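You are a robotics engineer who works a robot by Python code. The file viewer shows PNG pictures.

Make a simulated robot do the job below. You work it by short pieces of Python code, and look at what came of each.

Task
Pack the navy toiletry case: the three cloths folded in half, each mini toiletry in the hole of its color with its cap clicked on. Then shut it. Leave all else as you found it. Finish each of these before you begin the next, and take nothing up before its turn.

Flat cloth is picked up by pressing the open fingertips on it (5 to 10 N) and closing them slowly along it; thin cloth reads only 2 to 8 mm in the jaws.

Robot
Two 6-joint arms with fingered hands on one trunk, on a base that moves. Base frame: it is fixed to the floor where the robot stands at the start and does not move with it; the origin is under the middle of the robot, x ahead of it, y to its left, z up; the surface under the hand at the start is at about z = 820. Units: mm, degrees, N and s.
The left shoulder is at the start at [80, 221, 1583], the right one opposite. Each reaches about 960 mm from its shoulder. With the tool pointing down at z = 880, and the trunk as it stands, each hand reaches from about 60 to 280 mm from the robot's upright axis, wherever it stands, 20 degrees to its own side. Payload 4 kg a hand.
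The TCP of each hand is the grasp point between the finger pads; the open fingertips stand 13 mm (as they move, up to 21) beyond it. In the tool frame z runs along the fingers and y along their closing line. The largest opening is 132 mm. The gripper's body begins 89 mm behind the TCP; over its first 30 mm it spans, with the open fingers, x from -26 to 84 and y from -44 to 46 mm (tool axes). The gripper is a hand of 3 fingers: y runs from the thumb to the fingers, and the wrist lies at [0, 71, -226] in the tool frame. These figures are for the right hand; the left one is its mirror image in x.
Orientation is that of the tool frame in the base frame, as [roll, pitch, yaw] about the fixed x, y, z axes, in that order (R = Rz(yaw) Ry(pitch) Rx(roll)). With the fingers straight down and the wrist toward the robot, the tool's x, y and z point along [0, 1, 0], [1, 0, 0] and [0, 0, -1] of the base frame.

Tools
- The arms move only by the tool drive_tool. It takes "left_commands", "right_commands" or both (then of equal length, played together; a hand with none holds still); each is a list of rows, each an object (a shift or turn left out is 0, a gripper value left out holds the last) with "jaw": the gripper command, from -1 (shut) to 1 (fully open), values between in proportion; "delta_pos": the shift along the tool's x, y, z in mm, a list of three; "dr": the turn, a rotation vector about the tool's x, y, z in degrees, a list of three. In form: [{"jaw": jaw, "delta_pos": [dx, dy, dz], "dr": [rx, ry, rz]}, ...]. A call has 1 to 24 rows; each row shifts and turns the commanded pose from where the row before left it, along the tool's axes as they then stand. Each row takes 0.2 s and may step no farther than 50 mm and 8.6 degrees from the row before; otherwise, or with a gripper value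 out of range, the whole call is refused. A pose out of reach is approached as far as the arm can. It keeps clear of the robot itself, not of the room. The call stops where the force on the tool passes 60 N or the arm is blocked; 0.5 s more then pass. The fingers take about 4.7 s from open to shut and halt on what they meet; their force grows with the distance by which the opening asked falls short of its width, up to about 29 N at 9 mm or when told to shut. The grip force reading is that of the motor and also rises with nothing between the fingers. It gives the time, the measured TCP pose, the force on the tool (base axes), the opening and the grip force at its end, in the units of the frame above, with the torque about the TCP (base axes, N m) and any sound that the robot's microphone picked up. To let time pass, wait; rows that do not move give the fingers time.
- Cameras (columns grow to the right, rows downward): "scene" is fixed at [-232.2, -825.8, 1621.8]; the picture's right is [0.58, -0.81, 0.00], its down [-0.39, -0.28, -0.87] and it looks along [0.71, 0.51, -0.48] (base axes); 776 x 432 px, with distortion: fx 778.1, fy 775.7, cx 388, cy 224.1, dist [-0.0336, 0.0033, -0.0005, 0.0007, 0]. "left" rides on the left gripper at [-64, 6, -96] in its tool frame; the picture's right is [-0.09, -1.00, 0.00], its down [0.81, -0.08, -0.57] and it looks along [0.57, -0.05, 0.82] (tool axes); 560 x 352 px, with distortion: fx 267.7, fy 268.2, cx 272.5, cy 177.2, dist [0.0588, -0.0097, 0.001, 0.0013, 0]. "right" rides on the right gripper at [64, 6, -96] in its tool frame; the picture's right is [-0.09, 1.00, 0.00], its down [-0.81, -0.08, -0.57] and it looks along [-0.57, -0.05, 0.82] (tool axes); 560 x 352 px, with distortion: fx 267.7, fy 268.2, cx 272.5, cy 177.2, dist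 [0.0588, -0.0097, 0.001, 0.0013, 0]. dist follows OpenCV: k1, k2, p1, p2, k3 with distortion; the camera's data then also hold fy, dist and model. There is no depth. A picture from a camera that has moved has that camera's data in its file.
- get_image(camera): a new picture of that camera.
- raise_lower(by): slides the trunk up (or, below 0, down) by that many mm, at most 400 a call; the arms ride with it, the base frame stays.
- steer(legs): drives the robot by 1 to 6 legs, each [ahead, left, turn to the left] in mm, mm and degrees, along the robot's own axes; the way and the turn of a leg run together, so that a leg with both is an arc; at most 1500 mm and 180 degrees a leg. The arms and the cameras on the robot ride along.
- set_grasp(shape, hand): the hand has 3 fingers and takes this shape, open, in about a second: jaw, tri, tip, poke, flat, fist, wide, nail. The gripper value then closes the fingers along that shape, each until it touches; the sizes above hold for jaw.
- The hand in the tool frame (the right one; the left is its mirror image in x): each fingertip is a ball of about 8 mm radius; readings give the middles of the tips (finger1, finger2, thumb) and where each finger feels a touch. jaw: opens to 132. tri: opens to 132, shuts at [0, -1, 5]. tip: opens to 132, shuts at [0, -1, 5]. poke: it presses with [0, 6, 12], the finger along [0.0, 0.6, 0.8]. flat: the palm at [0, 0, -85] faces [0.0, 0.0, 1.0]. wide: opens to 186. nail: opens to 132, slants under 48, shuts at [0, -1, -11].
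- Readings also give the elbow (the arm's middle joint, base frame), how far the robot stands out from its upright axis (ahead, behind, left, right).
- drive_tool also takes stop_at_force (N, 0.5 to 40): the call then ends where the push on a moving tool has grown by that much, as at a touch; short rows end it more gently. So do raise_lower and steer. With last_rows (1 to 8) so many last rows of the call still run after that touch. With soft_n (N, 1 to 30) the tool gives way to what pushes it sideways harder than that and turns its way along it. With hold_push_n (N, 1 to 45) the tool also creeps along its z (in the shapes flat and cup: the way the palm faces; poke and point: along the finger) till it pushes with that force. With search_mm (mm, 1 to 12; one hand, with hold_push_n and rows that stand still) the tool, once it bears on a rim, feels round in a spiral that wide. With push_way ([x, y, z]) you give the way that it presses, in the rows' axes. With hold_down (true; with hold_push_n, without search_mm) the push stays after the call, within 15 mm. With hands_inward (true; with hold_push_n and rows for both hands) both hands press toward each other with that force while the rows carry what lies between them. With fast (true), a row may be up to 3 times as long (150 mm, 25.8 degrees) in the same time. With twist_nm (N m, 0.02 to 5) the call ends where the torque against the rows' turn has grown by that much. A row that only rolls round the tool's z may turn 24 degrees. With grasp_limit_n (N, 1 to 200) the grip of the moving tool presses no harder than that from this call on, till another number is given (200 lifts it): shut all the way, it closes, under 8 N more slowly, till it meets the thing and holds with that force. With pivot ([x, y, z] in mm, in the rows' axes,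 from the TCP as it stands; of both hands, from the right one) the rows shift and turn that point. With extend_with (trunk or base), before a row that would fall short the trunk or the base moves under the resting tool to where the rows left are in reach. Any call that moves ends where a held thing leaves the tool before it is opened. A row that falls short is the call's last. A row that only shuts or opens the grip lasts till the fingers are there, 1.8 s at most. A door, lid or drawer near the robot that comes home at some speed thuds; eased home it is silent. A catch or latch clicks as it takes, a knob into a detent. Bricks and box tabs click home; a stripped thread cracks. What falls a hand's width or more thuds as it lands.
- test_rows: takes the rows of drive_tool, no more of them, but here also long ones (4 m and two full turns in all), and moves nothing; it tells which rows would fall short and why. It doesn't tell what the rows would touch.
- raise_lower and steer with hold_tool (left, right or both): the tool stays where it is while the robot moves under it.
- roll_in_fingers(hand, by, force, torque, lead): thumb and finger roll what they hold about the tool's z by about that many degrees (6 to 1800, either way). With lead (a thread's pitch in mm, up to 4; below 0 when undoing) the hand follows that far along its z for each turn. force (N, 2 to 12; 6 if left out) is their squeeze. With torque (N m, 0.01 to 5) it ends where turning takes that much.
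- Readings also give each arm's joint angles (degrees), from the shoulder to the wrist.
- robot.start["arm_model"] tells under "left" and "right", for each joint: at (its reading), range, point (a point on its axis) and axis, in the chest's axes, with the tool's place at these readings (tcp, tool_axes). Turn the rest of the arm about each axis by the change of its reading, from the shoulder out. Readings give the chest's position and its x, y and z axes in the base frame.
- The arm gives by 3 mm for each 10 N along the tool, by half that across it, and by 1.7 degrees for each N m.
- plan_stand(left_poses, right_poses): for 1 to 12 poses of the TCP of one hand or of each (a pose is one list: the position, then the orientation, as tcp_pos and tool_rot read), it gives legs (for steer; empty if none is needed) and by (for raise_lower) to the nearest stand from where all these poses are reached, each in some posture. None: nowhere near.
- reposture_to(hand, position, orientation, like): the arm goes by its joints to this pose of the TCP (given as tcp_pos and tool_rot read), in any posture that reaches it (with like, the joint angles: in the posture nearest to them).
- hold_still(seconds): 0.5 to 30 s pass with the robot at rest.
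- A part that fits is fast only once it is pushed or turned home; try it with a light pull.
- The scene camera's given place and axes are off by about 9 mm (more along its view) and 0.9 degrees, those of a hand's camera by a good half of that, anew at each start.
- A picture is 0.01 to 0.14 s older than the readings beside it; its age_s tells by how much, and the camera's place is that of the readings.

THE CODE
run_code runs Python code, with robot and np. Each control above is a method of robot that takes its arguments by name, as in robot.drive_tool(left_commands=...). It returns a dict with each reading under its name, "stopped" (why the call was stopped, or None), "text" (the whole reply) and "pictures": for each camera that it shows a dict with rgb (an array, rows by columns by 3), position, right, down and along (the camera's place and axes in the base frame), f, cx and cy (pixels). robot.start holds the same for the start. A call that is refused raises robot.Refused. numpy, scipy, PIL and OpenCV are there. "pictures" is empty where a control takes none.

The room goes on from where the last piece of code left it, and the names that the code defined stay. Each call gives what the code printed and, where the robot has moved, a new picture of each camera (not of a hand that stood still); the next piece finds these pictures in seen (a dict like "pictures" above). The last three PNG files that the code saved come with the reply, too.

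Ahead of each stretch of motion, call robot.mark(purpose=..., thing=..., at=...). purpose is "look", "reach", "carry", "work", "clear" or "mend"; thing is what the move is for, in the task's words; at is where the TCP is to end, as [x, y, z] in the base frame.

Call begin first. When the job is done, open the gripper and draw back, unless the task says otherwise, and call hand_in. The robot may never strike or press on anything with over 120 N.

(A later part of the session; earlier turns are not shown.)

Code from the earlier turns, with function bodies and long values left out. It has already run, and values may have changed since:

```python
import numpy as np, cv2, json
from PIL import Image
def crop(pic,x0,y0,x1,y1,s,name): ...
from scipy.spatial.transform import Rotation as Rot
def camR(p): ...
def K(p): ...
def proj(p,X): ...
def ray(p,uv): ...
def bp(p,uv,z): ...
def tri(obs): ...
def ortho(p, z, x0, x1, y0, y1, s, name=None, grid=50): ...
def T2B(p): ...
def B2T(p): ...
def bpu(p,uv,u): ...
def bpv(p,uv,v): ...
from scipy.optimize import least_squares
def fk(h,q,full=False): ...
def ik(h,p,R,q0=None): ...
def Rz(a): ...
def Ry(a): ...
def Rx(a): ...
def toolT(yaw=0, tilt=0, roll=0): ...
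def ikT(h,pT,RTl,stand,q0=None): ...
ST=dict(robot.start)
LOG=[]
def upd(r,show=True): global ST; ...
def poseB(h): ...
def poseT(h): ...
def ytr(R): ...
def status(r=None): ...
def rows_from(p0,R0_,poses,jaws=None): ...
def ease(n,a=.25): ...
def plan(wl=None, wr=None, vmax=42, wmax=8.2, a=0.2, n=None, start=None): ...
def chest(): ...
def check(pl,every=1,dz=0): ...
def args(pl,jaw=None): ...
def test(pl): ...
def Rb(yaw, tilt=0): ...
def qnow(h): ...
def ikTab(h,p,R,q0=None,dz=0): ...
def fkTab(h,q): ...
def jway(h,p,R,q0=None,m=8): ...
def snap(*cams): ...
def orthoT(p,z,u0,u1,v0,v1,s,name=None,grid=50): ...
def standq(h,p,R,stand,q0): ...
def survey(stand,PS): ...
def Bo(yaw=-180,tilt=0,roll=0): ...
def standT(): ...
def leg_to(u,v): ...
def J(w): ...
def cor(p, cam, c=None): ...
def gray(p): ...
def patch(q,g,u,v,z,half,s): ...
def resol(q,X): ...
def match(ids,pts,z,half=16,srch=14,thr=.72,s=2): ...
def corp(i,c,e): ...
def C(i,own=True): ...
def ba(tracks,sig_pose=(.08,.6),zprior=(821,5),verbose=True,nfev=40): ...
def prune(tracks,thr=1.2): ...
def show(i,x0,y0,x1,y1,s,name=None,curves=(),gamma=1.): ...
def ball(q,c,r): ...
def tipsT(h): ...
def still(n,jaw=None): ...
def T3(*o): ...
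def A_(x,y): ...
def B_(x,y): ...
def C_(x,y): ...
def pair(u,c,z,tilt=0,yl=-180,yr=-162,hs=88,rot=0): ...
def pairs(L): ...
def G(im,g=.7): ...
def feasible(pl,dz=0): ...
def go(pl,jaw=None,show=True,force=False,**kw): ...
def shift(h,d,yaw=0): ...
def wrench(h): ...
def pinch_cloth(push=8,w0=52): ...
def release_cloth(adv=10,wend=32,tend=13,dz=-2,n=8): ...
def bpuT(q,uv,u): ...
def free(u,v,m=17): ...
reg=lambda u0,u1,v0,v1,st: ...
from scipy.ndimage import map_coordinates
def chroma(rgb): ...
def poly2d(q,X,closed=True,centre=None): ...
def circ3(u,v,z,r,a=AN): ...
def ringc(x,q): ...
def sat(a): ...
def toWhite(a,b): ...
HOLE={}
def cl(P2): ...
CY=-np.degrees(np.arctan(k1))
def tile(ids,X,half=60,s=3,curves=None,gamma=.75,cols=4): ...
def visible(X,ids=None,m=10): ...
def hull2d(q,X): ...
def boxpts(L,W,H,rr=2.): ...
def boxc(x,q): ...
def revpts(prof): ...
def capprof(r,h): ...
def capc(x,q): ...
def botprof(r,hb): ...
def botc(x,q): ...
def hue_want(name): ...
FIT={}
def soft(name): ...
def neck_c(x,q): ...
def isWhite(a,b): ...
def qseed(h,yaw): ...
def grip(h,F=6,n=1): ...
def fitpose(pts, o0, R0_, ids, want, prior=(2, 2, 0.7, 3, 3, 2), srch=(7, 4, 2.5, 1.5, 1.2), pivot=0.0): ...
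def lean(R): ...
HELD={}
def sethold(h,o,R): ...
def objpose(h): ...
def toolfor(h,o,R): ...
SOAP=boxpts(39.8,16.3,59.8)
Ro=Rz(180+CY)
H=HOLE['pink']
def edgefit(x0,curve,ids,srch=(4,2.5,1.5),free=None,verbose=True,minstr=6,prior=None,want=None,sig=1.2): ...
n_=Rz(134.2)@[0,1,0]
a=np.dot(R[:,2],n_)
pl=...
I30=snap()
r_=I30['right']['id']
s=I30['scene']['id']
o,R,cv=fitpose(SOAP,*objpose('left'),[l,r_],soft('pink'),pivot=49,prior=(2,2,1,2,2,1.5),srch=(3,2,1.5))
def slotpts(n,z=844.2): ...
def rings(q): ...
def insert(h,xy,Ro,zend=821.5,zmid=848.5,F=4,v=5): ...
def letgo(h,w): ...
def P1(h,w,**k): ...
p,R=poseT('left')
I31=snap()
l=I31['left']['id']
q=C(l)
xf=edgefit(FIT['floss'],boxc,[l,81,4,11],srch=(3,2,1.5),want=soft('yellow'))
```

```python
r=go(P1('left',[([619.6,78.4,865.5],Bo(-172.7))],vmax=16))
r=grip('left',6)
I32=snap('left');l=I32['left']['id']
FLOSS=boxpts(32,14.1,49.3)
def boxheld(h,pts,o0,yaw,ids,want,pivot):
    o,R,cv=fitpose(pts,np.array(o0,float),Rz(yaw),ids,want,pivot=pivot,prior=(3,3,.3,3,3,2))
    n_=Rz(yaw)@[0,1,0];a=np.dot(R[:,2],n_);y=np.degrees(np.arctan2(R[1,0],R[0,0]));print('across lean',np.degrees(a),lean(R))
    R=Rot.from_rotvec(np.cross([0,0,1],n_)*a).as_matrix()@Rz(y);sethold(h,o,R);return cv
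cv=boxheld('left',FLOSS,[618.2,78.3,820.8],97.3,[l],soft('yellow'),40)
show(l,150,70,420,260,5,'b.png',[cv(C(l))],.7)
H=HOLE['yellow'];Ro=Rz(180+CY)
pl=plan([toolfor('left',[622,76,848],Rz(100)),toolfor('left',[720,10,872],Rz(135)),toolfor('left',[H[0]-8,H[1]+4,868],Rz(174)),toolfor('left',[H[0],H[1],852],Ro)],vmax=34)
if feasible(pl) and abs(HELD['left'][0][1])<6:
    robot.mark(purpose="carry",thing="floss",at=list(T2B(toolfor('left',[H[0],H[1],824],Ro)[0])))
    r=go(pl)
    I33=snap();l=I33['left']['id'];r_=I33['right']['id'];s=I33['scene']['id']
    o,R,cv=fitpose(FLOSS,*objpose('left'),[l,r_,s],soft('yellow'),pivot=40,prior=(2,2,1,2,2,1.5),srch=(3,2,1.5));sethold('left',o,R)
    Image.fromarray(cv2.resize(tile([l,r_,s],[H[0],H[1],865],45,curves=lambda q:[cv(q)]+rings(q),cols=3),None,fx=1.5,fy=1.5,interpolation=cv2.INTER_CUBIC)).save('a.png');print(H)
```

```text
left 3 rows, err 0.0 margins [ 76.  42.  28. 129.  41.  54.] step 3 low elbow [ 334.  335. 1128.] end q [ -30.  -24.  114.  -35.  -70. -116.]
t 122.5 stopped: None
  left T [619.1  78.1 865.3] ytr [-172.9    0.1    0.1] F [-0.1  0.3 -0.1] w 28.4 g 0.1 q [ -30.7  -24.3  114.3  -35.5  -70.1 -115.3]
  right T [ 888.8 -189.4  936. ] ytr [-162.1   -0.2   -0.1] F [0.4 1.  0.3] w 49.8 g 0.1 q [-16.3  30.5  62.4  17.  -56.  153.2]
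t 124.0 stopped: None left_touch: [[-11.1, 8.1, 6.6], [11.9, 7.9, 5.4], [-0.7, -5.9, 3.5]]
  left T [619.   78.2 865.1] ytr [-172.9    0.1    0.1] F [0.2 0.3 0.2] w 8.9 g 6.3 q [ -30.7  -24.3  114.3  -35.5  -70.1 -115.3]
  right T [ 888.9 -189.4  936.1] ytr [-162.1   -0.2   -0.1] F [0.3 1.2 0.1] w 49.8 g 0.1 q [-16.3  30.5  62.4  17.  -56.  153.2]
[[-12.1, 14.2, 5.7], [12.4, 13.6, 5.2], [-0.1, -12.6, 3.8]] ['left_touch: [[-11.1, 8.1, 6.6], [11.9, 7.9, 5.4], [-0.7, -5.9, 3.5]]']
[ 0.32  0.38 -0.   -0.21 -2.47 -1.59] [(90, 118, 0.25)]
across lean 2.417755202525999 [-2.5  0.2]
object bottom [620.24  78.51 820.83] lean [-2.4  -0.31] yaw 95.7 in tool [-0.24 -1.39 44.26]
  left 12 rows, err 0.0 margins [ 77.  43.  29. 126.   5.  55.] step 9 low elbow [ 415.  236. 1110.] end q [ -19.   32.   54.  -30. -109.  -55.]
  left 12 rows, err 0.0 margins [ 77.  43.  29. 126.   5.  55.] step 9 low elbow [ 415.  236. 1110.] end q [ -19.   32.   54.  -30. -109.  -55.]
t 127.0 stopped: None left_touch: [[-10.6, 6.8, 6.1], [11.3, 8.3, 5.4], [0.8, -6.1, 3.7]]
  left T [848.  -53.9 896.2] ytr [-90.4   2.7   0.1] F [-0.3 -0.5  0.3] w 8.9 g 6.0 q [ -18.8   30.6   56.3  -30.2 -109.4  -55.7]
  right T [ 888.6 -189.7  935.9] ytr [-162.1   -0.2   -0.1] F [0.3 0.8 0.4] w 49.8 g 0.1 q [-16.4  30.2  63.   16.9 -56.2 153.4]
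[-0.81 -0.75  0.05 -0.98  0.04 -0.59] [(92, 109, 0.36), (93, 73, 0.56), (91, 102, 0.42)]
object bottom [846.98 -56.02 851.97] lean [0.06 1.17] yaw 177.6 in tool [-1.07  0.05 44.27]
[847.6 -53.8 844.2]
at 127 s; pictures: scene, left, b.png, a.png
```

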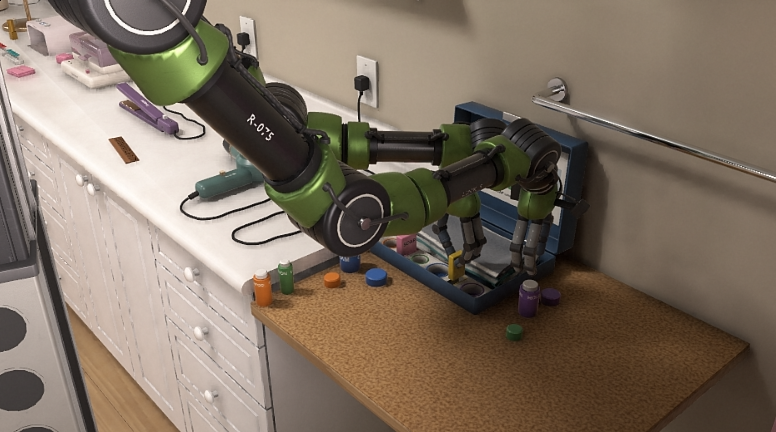

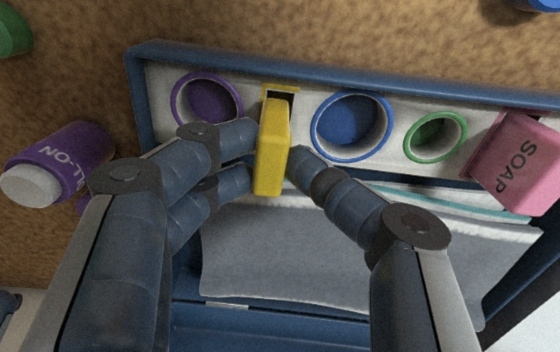

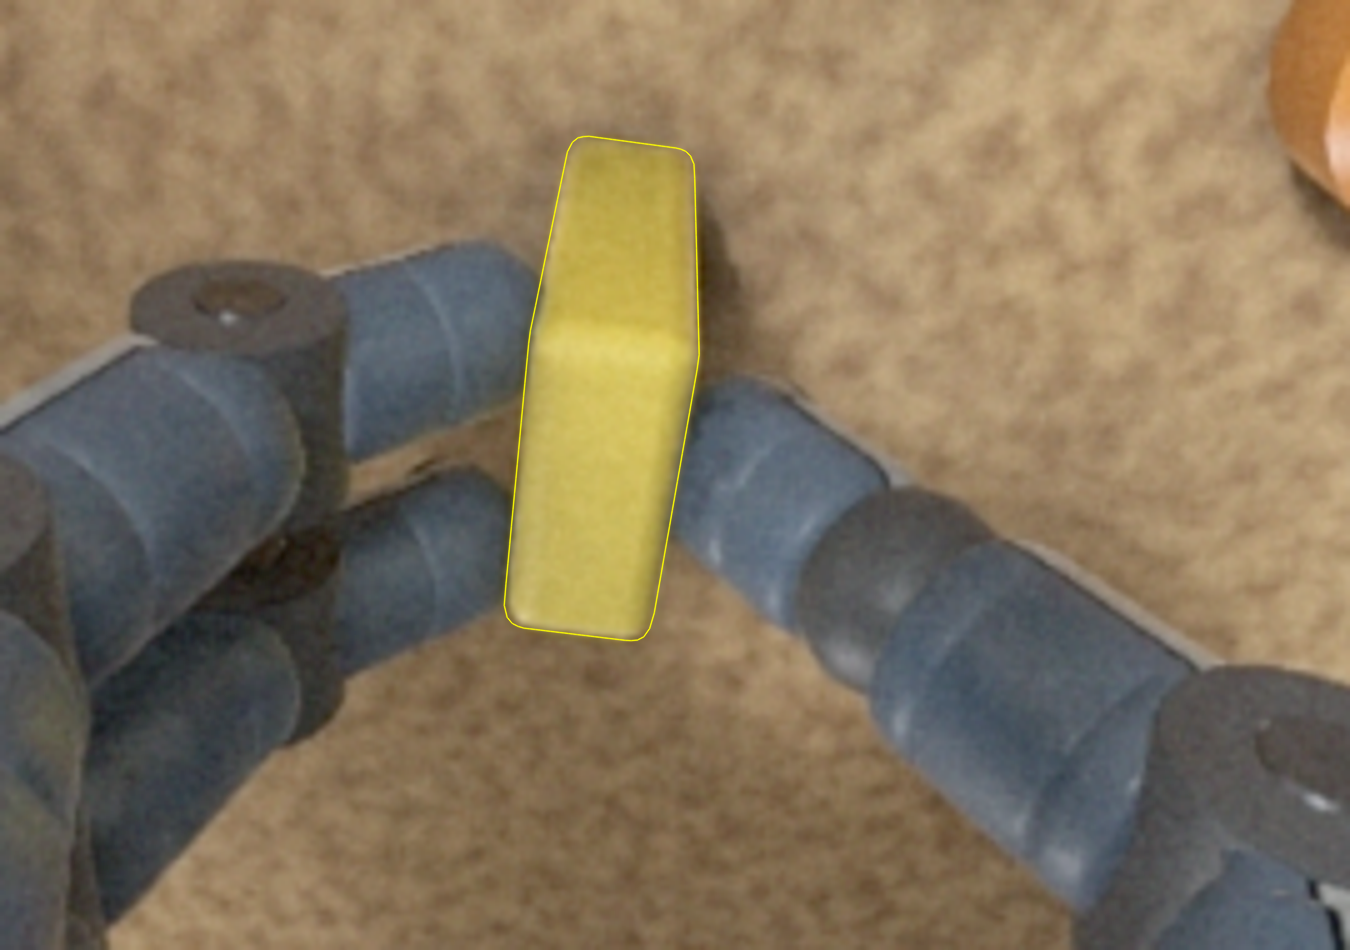

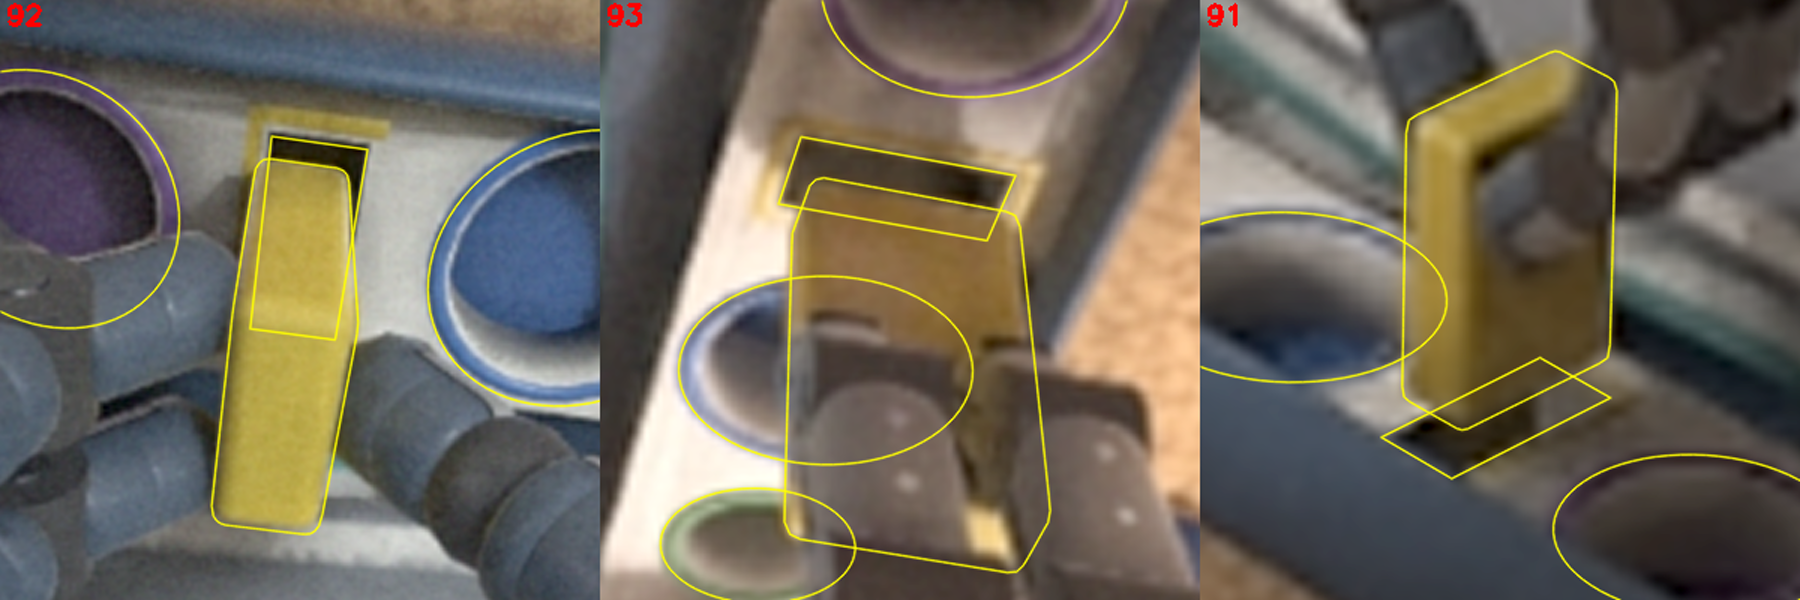

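```python
r=insert('left',[HOLE['yellow'][0],-54.1],Rz(180+CY),zmid=848)
```

```text
left 7 rows, err 0.0 margins [ 88.  90.  42. 134.   7. 118.] step 4 low elbow [ 587.   97. 1190.] end q [ -19.   34.   44.  -30. -103.  -51.]
t 129.3 stopped: stopped in row 7 (left hand): the force on the tool changed by as much as was asked; the commanded pose now lies on the row's line, as far along as the tool got left_touch: [[-11.0, 6.9, 6.1], [12.3, 8.1, 5.0], [0.1, -6.2, 4.0]]
  left T [849.3 -53.2 868.4] ytr [-89.9   1.4   0.1] F [-0.6 -0.   2. ] w 8.9 g 6.3 q [ -19.    33.2   47.   -29.9 -104.7  -51.7]
  right T [ 889.  -190.   935.9] ytr [-162.1   -0.2   -0.1] F [-0.2  1.2 -0.3] w 49.8 g 0.0 q [-16.4  30.3  62.8  16.9 -56.1 153.3]
  !! left off target by [ 0.8 -0.3  2.6]
object bottom now [848.3 -54.3 824.1] [ 0.  -0.1]
at 129 s; pictures: scene, left
```

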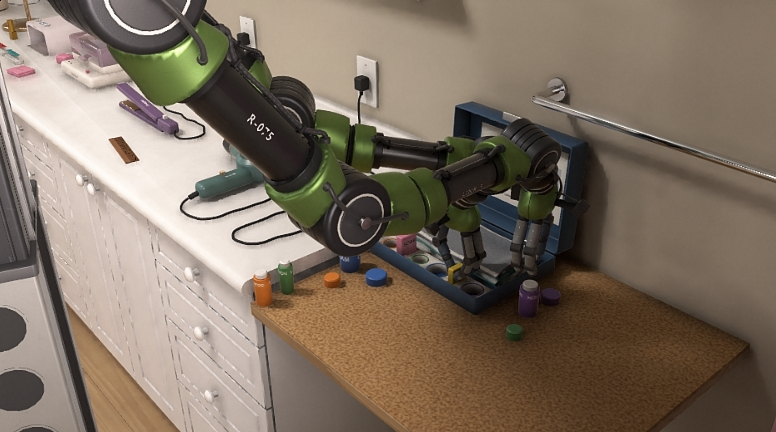

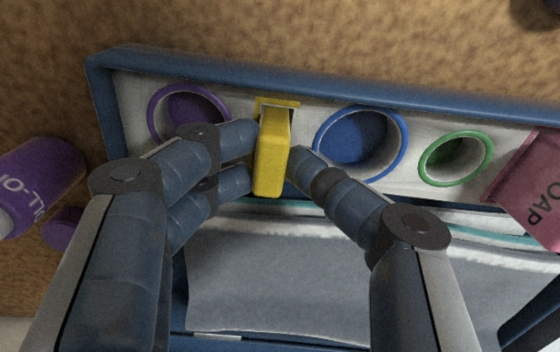

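```python
robot.mark(purpose="clear",thing="floss",at=list(T2B([849,-53,905])))
letgo('left',26)
p,R=poseT('left')
robot.mark(purpose="reach",thing="cream jar",at=list(T2B([760,139.9,863])))
r=go(P1('left',[(p+[0,0,28],R),([815,10,922],Bo(-120)),([760,139.9,908],Bo(-180))],vmax=40),J(52))
I34=snap();l=I34['left']['id'];q=C(l)
DIM=dict(blue=dict(r=19.2,hb=42.5,rn=15.8,h=50.5),green=dict(r=12.2,hb=57.5,rn=8.6,h=66),orange=dict(r=14.2,hb=57.5,rn=10.5,h=66.3),purple=dict(r=16.2,hb=54.5,rn=12.8,h=63))
def botcurves(d,o,R,q):
    a=hull2d(q,revpts(botprof(d['r'],d['hb']))@R.T+o)
    b=hull2d(q,revpts([(d['rn'],d['hb']),(d['rn'],d['h']-1),(d['rn']-1,d['h'])])@R.T+o)
    # body outline hidden by the neck is dropped
    inside=np.array([cv2.pointPolygonTest(b[0].astype(np.float32),(float(x),float(y)),True)>-2 for x,y in a[0]])
    return np.vstack([a[0],b[0]]),np.vstack([a[1],b[1]]),np.r_[a[2]&~inside,b[2]]
def botwant(n):
    w=soft(n) if n!='orange' else (lambda a,b:np.clip((sat(a)-sat(b))*8,.05,1)*(sat(a)>.45))
    return lambda a,b:np.vstack([w(a[:120],b[:120]),isWhite(a[120:],b[120:])])
def botdims(n,ids):
    d=DIM[n];x0=[*FIT[n+'neck'][:2],d['r'],d['hb'],d['rn'],d['h']]
    cvf=lambda x,q:botcurves(dict(r=x[2],hb=x[3],rn=x[4],h=x[5]),np.array([x[0],x[1],820.3]),np.eye(3),q)
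    x=edgefit(x0,cvf,ids,srch=(3,2,1.5),want=botwant(n),prior=[3,3,1,1,1,1])
    DIM[n]=dict(r=x[2],hb=x[3],rn=x[4],h=x[5]);FIT[n+'xy']=x[:2].copy()
    return lambda q:[cl(cvf(x,q)[0][:120]),cl(cvf(x,q)[0][120:])]
cv=botdims('blue',[l,81,83,3,4,11,79])
Image.fromarray(tile([l,81,83,79],[*FIT['bluexy'],850],45,curves=cv)).save('a.png')
```

```text
open 24.8 [0.6 0.  0.3] None []
  left 14 rows, err 0.0 margins [ 88.  54.  35. 123.   6.  15.] step 10 low elbow [ 403.  247. 1110.] end q [   0.  -12.  112.  -15.  -62. -157.]
t 134.0 stopped: None
  left T [760.6 140.2 908.6] ytr [-180.     0.2    0. ] F [-0.1 -0.4 -0.7] w 50.8 g 0.1 q [   0.4  -12.6  112.7  -14.3  -62.7 -157.7]
  right T [ 889.  -189.4  936. ] ytr [-162.1   -0.2   -0.1] F [-0.2  1.3 -0.1] w 49.8 g 0.0 q [-16.3  30.5  62.5  17.  -56.  153.3]
[757.46 140.17  20.09  41.6   15.74  50.23] [(95, 154, 0.31), (81, 164, 0.27), (83, 127, 0.27), (3, 182, 0.32), (4, 197, 0.31), (11, 151, 0.3), (79, 160, 0.33)]
at 134 s; pictures: scene, left, a.png
```

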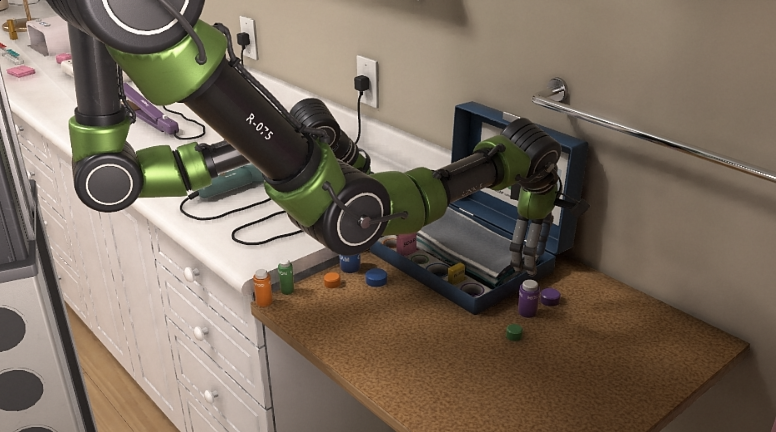

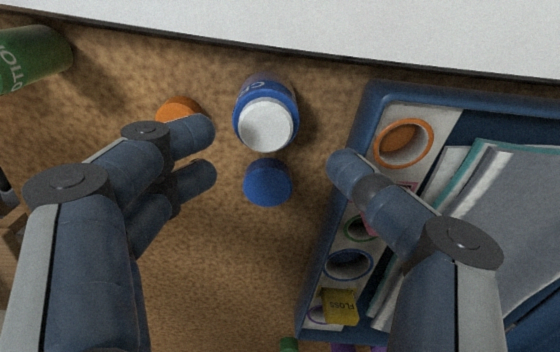

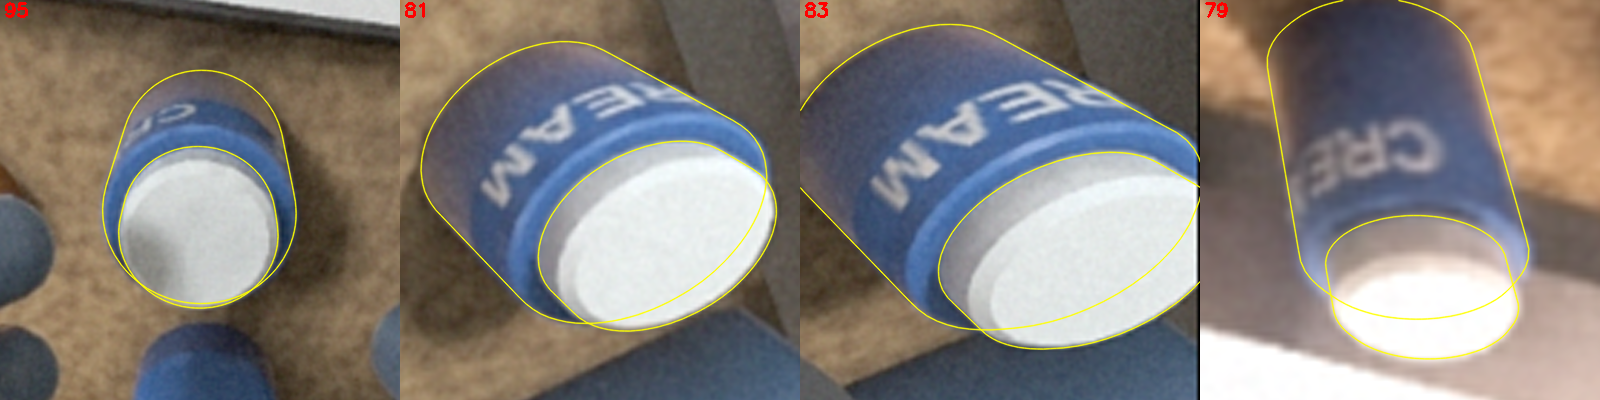

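```python
def fitbot(n,o0,R0_,ids,prior,pivot,srch=(5,3,2,1.5)):
    c0=o0+R0_@[0,0,pivot]
    def pose(x):
        R=Rot.from_rotvec(np.radians([x[3],x[4],0])).as_matrix()@R0_;return c0+x[:3]-R@[0,0,pivot],R
    cvf=lambda x,q:botcurves(DIM[n],*pose(x),q)
    x=edgefit(np.zeros(5),cvf,ids,srch=srch,want=botwant(n),prior=prior)
    return (*pose(x),lambda q:[cl(cvf(x,q)[0][:120]),cl(cvf(x,q)[0][120:])])
def upright(h,yaw):
    # object orientation that is upright and gives the tool about this yaw
    R=Bo(yaw)@HELD[h][1];return Rz(np.degrees(np.arctan2(R[1,0],R[0,0])))
r=go(P1('left',[([759.8,140.2,862],Bo(-180))],vmax=16))
r=grip('left',7)
I35=snap('left');l=I35['left']['id']
o,R,cv=fitbot('blue',np.array([*FIT['bluexy'],820.6]),np.eye(3),[l],(3,3,.3,2,2),37);sethold('left',o,R)
Image.fromarray(cv2.resize(tile([l],[*FIT['bluexy'],850],45,curves=cv,cols=1),None,fx=2,fy=2)).save('b.png')
H=HOLE['blue'];Ro=upright('left',-182)
pl=plan([toolfor('left',[759,138,850],upright('left',-180)),toolfor('left',[775,60,868],Ro),toolfor('left',[H[0]-12,H[1]+2,866],Ro),toolfor('left',[H[0],H[1],852],Ro)],vmax=30)
print([p.round().tolist() for p,_ in pl['left']['poses']]);feasible(pl)
```

```text
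left 4 rows, err 0.0 margins [107.  54.  36. 148.  54.  15.] step 2 low elbow [ 368.  259. 1112.] end q [   0.  -12.  104.  -16.  -55. -155.]
t 135.3 stopped: None
  left T [759.3 140.4 862. ] ytr [180.   -0.3  -0.1] F [-0.3 -0.6  0.1] w 50.8 g 0.1 q [   0.1  -13.   105.2  -16.1  -54.7 -154.9]
  right T [ 888.8 -189.3  936. ] ytr [-162.1   -0.2   -0.1] F [-0.1  1.2 -0.1] w 49.8 g 0.0 q [-16.3  30.5  62.5  17.  -56.  153.3]
t 136.7 stopped: None left_touch: [[-9.5, 21.3, 5.6], [8.7, 20.5, 5.4], [-1.5, -17.5, 3.8]]
  left T [759.6 140.2 861.9] ytr [180.   -0.4  -0.1] F [-0.7 -0.9  0.1] w 32.0 g 7.2 q [   0.1  -13.   105.2  -16.1  -54.6 -154.9]
  right T [ 888.9 -189.4  935.9] ytr [-162.1   -0.2   -0.1] F [-0.1  1.3 -0.1] w 49.8 g 0.0 q [-16.3  30.5  62.5  17.  -56.  153.3]
[[-12.1, 26.3, 4.7], [11.8, 26.2, 4.7], [0.3, -23.9, 3.5]] ['left_touch: [[-9.5, 21.3, 5.6], [8.7, 20.5, 5.4], [-1.5, -17.5, 3.8]]']
[ 0.1  -0.24 -0.1   0.7   0.25] [(97, 135, 0.31)]
object bottom [757.4  140.38 820.5 ] lean [ 0.25 -0.7 ] yaw 0.0 in tool [-0.09  2.45 41.39]
[[760.0, 140.0, 875.0], [761.0, 138.0, 893.0], [764.0, 120.0, 901.0], [770.0, 89.0, 907.0], [777.0, 61.0, 909.0], [789.0, 38.0, 909.0], [808.0, 15.0, 909.0], [829.0, -2.0, 908.0], [844.0, -7.0, 903.0], [851.0, -8.0, 893.0]]
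  left 10 rows, err 0.0 margins [ 93.  53.  37. 141.  50.  16.] step 5 low elbow [ 410.  243. 1110.] end q [ -13.   10.   85.  -23.  -61. -143.]
at 137 s; pictures: scene, left, b.png
```

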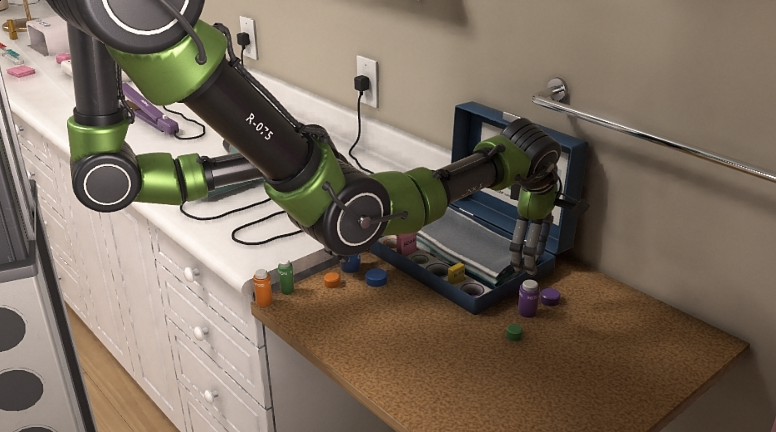

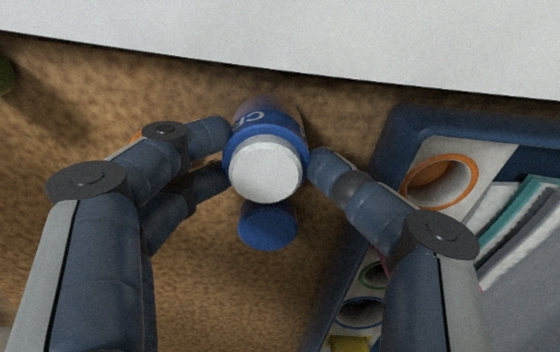

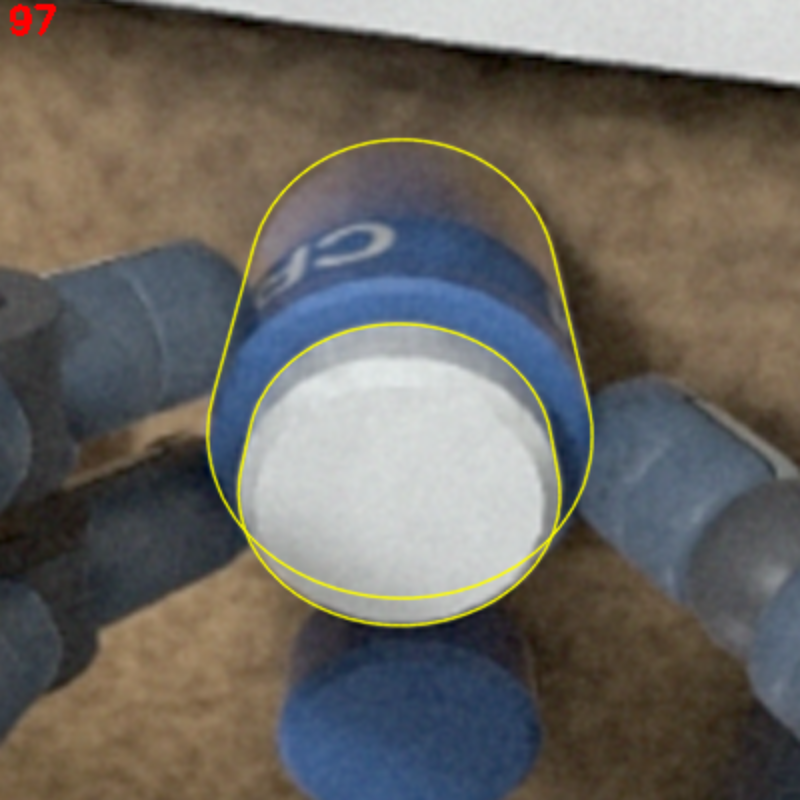

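```python
def hover_check(h,n,H,pivot,cams=('left','right','scene')):
    I=snap();ids=[I[c]['id'] for c in cams]
    o,R,cv=fitbot(n,*objpose(h),ids,(1.5,1.5,.7,1.5,1.5),pivot,srch=(3,2,1.5));sethold(h,o,R)
    own=I[h]['id']
    # where the rims show in the carrying hand's own picture
    def allr(x,q):
        c=[ringc(HOLE[k]+[x[0],x[1],0,0],q) for k in('orange','green','blue','purple')];return tuple(np.concatenate([a[j] for a in c]) for j in range(3))
    d=edgefit([0,0],allr,[own],srch=(2.5,1.5),want=toWhite,prior=[1.5,1.5])
    print('hole',H[:2],'seen offset',d,'object - hole',o[:2]-H[:2])
    Image.fromarray(cv2.resize(tile([I[c]['id'] for c in('left','right','scene')],[H[0],H[1],868],50,curves=lambda q:cv(q)+rings(q),cols=3),None,fx=1.5,fy=1.5,interpolation=cv2.INTER_CUBIC)).save('a.png')
    return d
robot.mark(purpose="carry",thing="cream jar",at=list(T2B(toolfor('left',[H[0],H[1],824],Ro)[0])))
r=go(pl)
d=hover_check('left','blue',H,37)
```

```text
left 10 rows, err 0.0 margins [ 93.  53.  37. 141.  50.  16.] step 5 low elbow [ 410.  243. 1110.] end q [ -13.   10.   85.  -23.  -61. -143.]
t 139.2 stopped: None left_touch: [[-8.9, 21.4, 4.6], [9.1, 19.5, 4.8], [-0.6, -16.6, 3.8]]
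  left T [850.1  -8.3 893.6] ytr [177.9  -0.3   0.5] F [-0.7 -0.5 -0.3] w 32.3 g 6.7 q [ -13.4    9.3   86.6  -22.4  -61.6 -143.5]
  right T [ 888.8 -189.4  935.9] ytr [-162.1   -0.2   -0.1] F [-0.1  1.2 -0.1] w 49.8 g 0.1 q [-16.4  30.3  62.8  16.9 -56.1 153.3]
[ 0.11 -0.17 -0.29 -0.94 -1.33] [(99, 181, 0.29), (100, 103, 0.64), (98, 101, 0.31)]
object bottom [848.85  -9.27 851.92] lean [-0.99  0.83] yaw -2.1 in tool [ 0.65  1.46 41.68]
[0.16 0.04] [(99, 124, 0.28)]
hole [849.   -8.4] seen offset [0.2 0. ] object - hole [-0.2 -0.9]
at 139 s; pictures: scene, left, a.png
```

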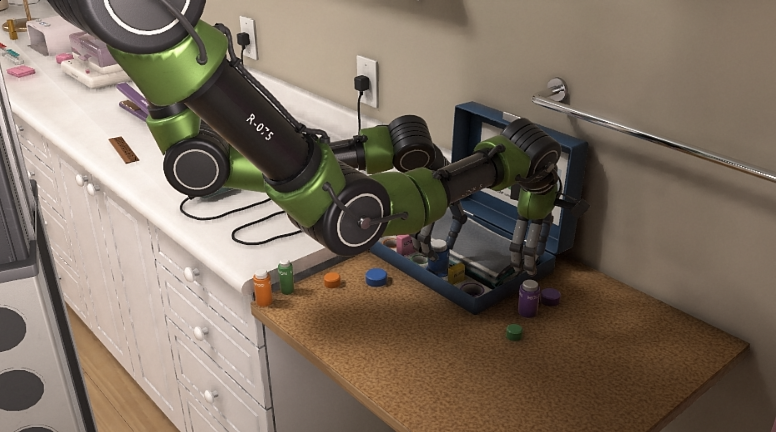

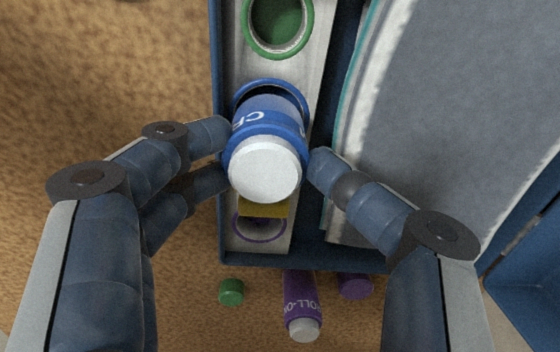

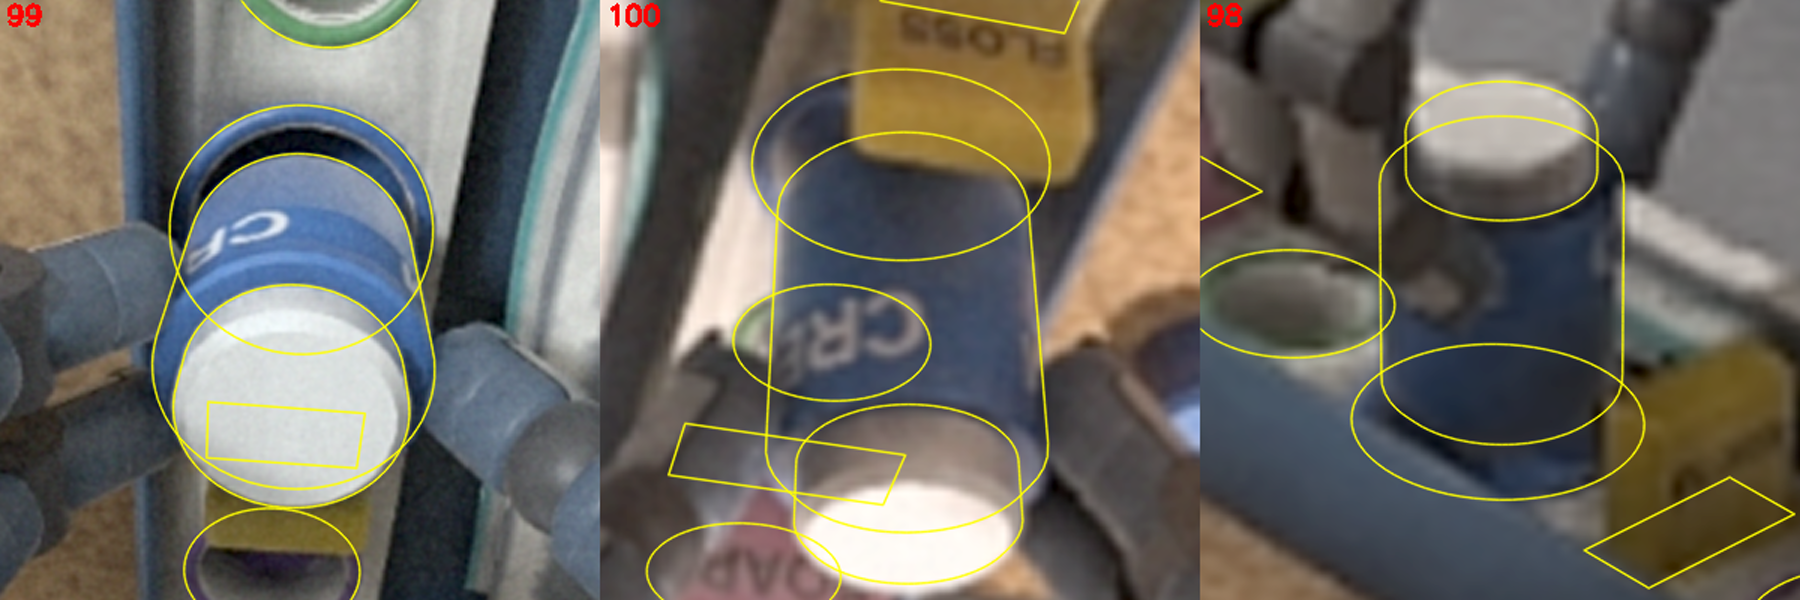

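```python
r=insert('left',HOLE['blue'][:2]+d,upright('left',-182),zmid=848,zend=824)
```

```text
left 6 rows, err 0.0 margins [ 94.  77.  63. 141.  53.  28.] step 3 low elbow [ 497.  185. 1126.] end q [ -13.   11.   79.  -23.  -58. -142.]
t 140.8 stopped: None left_touch: [[-9.0, 21.4, 6.3], [8.5, 22.3, 6.4], [-1.1, -18.0, 4.3]]
  left T [851.8  -7.7 866.8] ytr [177.9   0.4  -0.1] F [-0.7 -0.1  3.3] w 32.7 g 7.4 q [ -13.2   10.3   80.9  -23.2  -58.2 -142. ]
  right T [ 888.7 -189.6  936.1] ytr [-162.1   -0.2   -0.1] F [-0.1  1.3 -0.1] w 49.8 g 0.1 q [-16.4  30.4  62.8  16.9 -56.1 153.3]
object bottom now [850.1  -8.2 825.1] [-0.3  0.2]
at 141 s; pictures: scene, left
```

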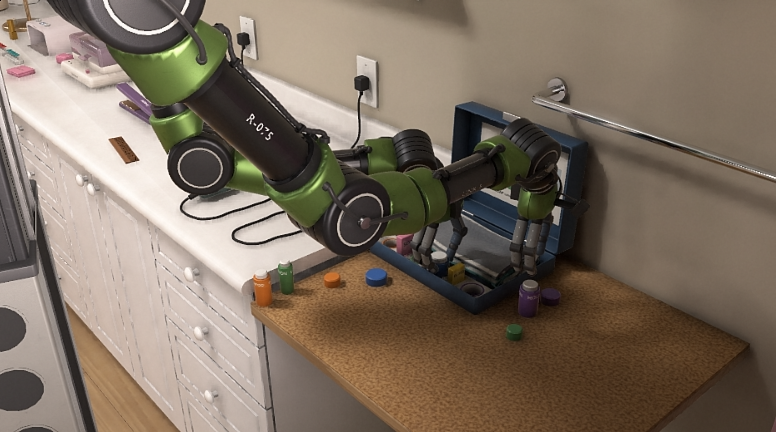

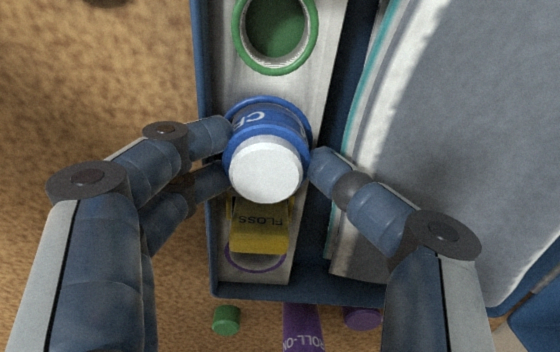

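```python
robot.mark(purpose="clear",thing="cream jar",at=list(T2B([851,-8,905])))
letgo('left',41)
def linec(x,q):
    u=np.linspace(560,900,60);X=np.c_[u,x[0]+x[1]*(u-620)/300,np.full(60,x[2])];P2,N=poly2d(q,X,False,centre=[700,300,860]);return P2,N,np.ones(60,bool)
def bright(a,b): return np.clip((a.sum(-1)-b.sum(-1))/100,0,1)
xe=edgefit([175,-7,862],linec,[2,4,95,97,11,3,21,79,81],srch=(8,5,3,1.5),want=bright)
Image.fromarray(tile([2,4,95,11],[620,170,862],80,curves=lambda q:[linec(xe,q)[0]])).save('a.png')
cv=botdims('green',[2,3,4,21,95,80]);cv2_=botdims('orange',[2,3,4,21,80])
```

```text
open 39.6 [ 3.4 -0.4  4.3] None ['left_touch: [[-10.4, 31.1, 9.8], [11.0, 30.9, 10.4], -]']
[184.18  -7.81 859.33] [(2, 25, 0.78), (4, 60, 0.2), (95, 47, 0.16), (97, 35, 0.27), (11, 56, 0.28), (3, 45, 0.28), (21, 36, 0.28), (79, 36, 0.14), (81, 0, None)]
[620.08 157.82  11.42  57.1    8.6   65.73] [(2, 91, 0.4), (3, 136, 0.26), (4, 145, 0.31), (21, 74, 0.61), (95, 14, 0.81), (80, 130, 0.27)]
[567.7  155.97  15.03  59.36  10.62  66.58] [(2, 226, 0.29), (3, 146, 0.3), (4, 191, 0.75), (21, 145, 0.49), (80, 143, 0.48)]
at 142 s; pictures: scene, left, a.png
```

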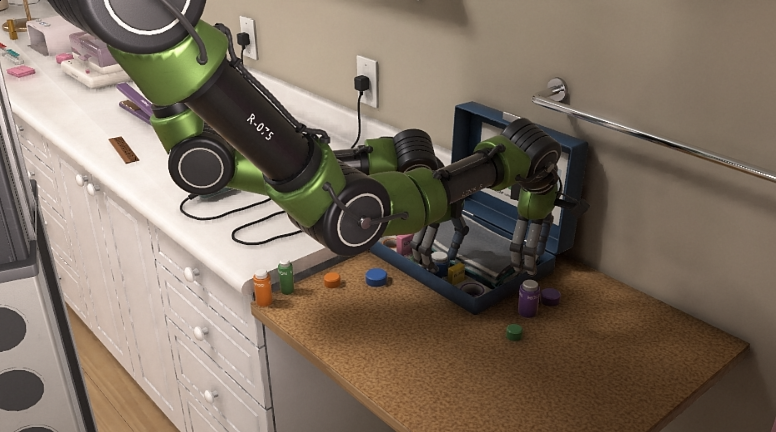

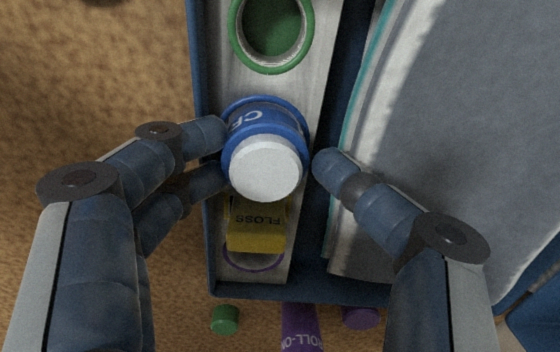

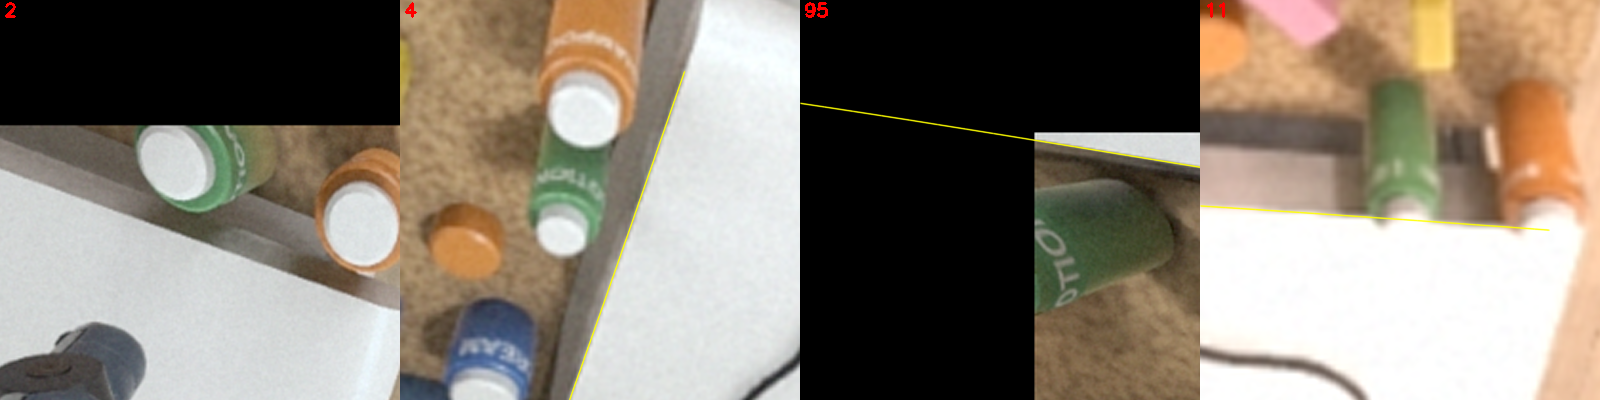

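```python
DIM['green'].update(r=12.2);DIM['orange'].update(r=14.4,hb=58)
p,R=poseT('left')
r=go(P1('left',[(p+[0.5,0,32],R)],vmax=20),show=False)
robot.mark(purpose="reach",thing="lotion bottle",at=list(T2B([623,157.8,876])))
r=go(P1('left',[([800,20,925],Bo(-181)),([660,140,925],Bo(-180)),([623,157.8,908],Bo(-180))],vmax=40),J(30))
I36=snap();l=I36['left']['id'];q=C(l)
cv=botdims('green',[l,2,3,4,21,80]);cv2_=botdims('orange',[l,2,3,4,80])
Image.fromarray(tile([l,2,4,I36['scene']['id']],[595,157,860],55,curves=lambda q:cv(q)+cv2_(q))).save('a.png')
```

```text
left 2 rows, err 0.0 margins [ 94.  77.  62. 141.  52.  28.] step 3 low elbow [ 498.  185. 1126.] end q [ -13.   11.   85.  -22.  -63. -144.]
  left 8 rows, err 0.0 margins [ 93.  33.  20. 141.  45.  25.] step 9 low elbow [ 418.  237. 1110.] end q [ -10.  -33.  127.  -23.  -59. -143.]
t 145.7 stopped: None
  left T [623.4 157.6 908.4] ytr [179.8  -0.    0.2] F [0.1 0.  0.2] w 29.7 g 0.1 q [ -10.   -33.9  126.9  -22.1  -58.8 -144.1]
  right T [ 889.2 -189.5  936. ] ytr [-162.1   -0.2   -0.1] F [0.4 1.  0.2] w 49.8 g 0.0 q [-16.3  30.6  62.2  17.  -55.9 153.2]
[620.33 157.97  12.71  57.16   8.78  65.44] [(102, 160, 0.28), (2, 105, 0.55), (3, 135, 0.49), (4, 154, 0.27), (21, 65, 0.32), (80, 130, 0.3)]
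[567.83 156.38  15.27  58.03  10.78  65.61] [(102, 117, 0.31), (2, 225, 0.48), (3, 150, 0.51), (4, 198, 0.51), (80, 136, 0.7)]
at 146 s; pictures: scene, left, a.png
```

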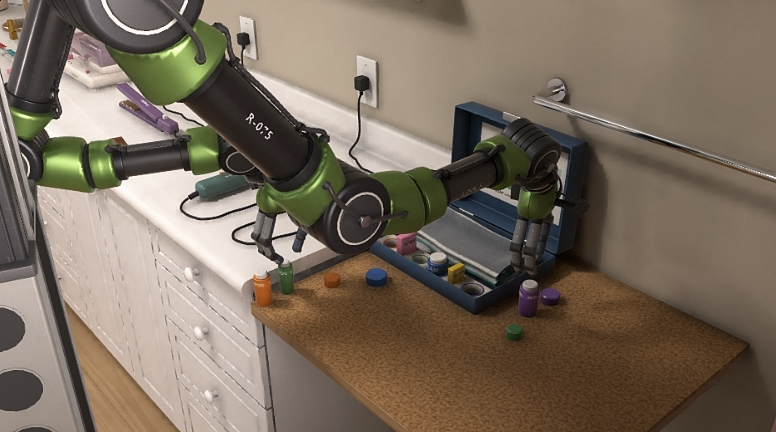

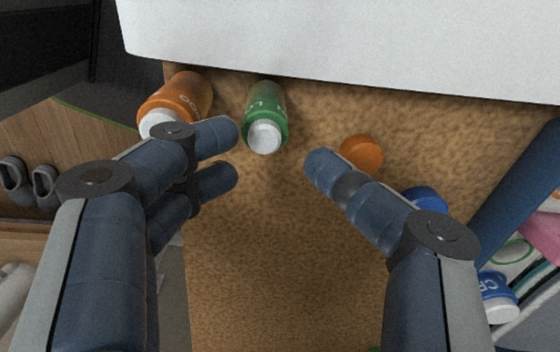

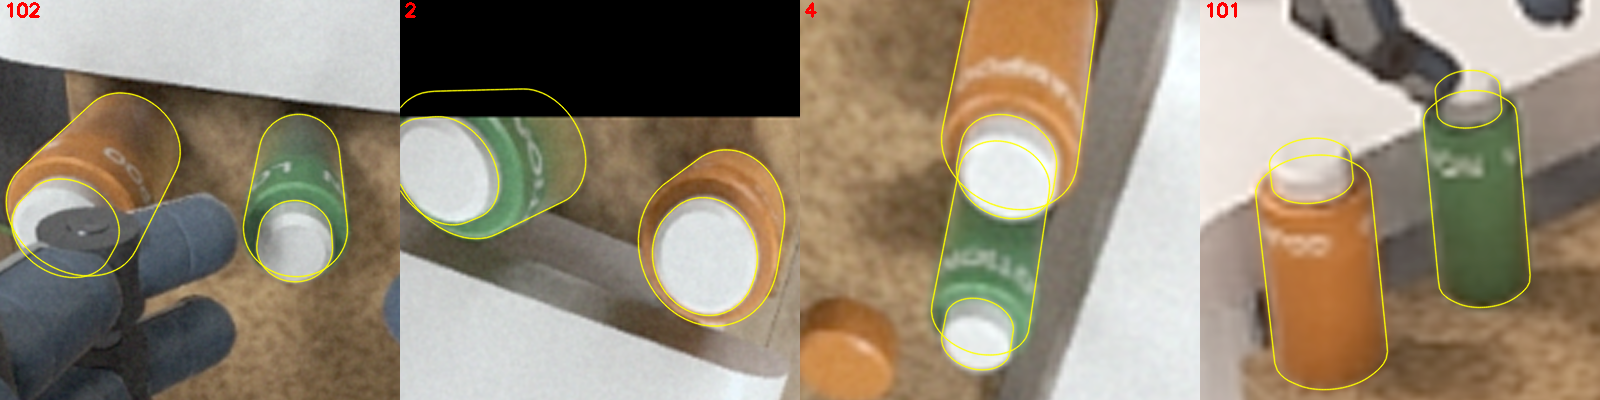

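```python
def pickbot(h,n,yaw,yc,hb,F=7):
    xy=FIT[n+'xy'];Rt=Bo(yaw);p=np.array([xy[0],xy[1],820.3+hb+4.8])-Rt[:,1]*yc
    go(P1(h,[(p,Rt)],vmax=16));grip(h,F)
    I=snap(h);i=I[h]['id']
    o,R,cv=fitbot(n,np.array([*xy,820.6]),np.eye(3),[i],(3,3,.3,2,2),hb);sethold(h,o,R)
    Image.fromarray(cv2.resize(tile([i],[*xy,860],45,curves=cv,cols=1),None,fx=2,fy=2)).save('b.png')
    return np.linalg.norm(lean(R))<6 and ST[h+'_gripper_force']>3
DIM['green'].update(r=12.5,h=66);DIM['orange'].update(r=14.7,h=66.3)
ok=pickbot('left','green',-180,3,50)
H=HOLE['green'];Ro=upright('left',-182)
pl=plan([toolfor('left',[623,156,848],upright('left',-180)),toolfor('left',[690,95,868],Ro),toolfor('left',[790,46,870],Ro),toolfor('left',[H[0]-8,H[1],866],Ro),toolfor('left',[H[0],H[1],852],Ro)],vmax=32)
if ok:
    robot.mark(purpose="carry",thing="lotion bottle",at=list(T2B(toolfor('left',[H[0],H[1],824],Ro)[0])))
    r=go(pl);d=hover_check('left','green',H,50)
```

```text
left 3 rows, err 0.0 margins [ 97.  33.  22. 140.  57.  29.] step 2 low elbow [ 260.  332. 1150.] end q [ -10.  -33.  121.  -24.  -55. -141.]
t 146.9 stopped: None
  left T [623.  158.4 875.2] ytr [-179.8    0.3   -0.3] F [-0.8 -0.3  0.4] w 29.7 g 0.1 q [ -10.5  -33.1  121.   -24.1  -55.  -140.9]
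  right T [ 888.9 -189.3  936.1] ytr [-162.1   -0.2   -0.1] F [0.3 1.  0.1] w 49.8 g 0.1 q [-16.3  30.6  62.3  17.  -55.9 153.2]
t 148.0 stopped: None left_touch: [[-7.8, 11.9, 6.6], [7.4, 12.3, 5.0], [-0.5, -11.0, 3.6]]
  left T [623.  158.4 875. ] ytr [-179.8    0.3   -0.3] F [-0.8 -0.1  0.5] w 18.2 g 5.3 q [ -10.4  -33.1  121.   -24.   -55.  -141. ]
  right T [ 888.9 -189.3  936. ] ytr [-162.1   -0.2   -0.1] F [ 0.3  0.9 -0.1] w 49.8 g 0.1 q [-16.3  30.6  62.3  17.  -55.9 153.2]
[[-12.0, 16.3, 5.9], [11.3, 16.8, 4.8], [-0.2, -18.6, 4.3]] ['left_touch: [[-7.8, 11.9, 6.6], [7.4, 12.3, 5.0], [-0.5, -11.0, 3.6]]']
[ 1.49 -0.5  -0.07  0.04  2.  ] [(104, 143, 0.38)]
object bottom [620.08 157.51 820.56] lean [ 2.   -0.04] yaw 0.0 in tool [ 1.2   2.65 54.44]
  left 13 rows, err 0.0 margins [ 92.  32.  21. 139.  48.  22.] step 5 low elbow [ 415.  239. 1110.] end q [  -8.    6.   93.  -20.  -61. -150.]
t 151.1 stopped: None left_touch: [[-7.1, 11.7, 6.3], [8.6, 11.4, 4.7], [-0.2, -11.0, 4.1]]
  left T [851.6  44.1 907.8] ytr [178.1  -1.7  -0.1] F [-0.4 -0.2 -0.1] w 18.5 g 7.7 q [  -7.9    4.9   94.2  -19.8  -61.8 -150.1]
  right T [ 888.6 -189.4  935.9] ytr [-162.1   -0.2   -0.1] F [0.3 1.  0. ] w 49.8 g 0.1 q [-16.4  30.3  62.8  16.9 -56.1 153.3]
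[ 0.09  0.34  0.46 -0.04 -0.55] [(106, 169, 0.3), (107, 45, 0.9), (105, 65, 0.27)]
object bottom [851.14  43.34 853.76] lean [-0.55  0.18] yaw -2.1 in tool [ 0.88  2.08 54.  ]
[ 0.   -0.17] [(106, 79, 0.25)]
hole [850.8  42.9] seen offset [ 0.  -0.2] object - hole [0.3 0.5]
at 151 s; pictures: scene, left, b.png, a.png
```

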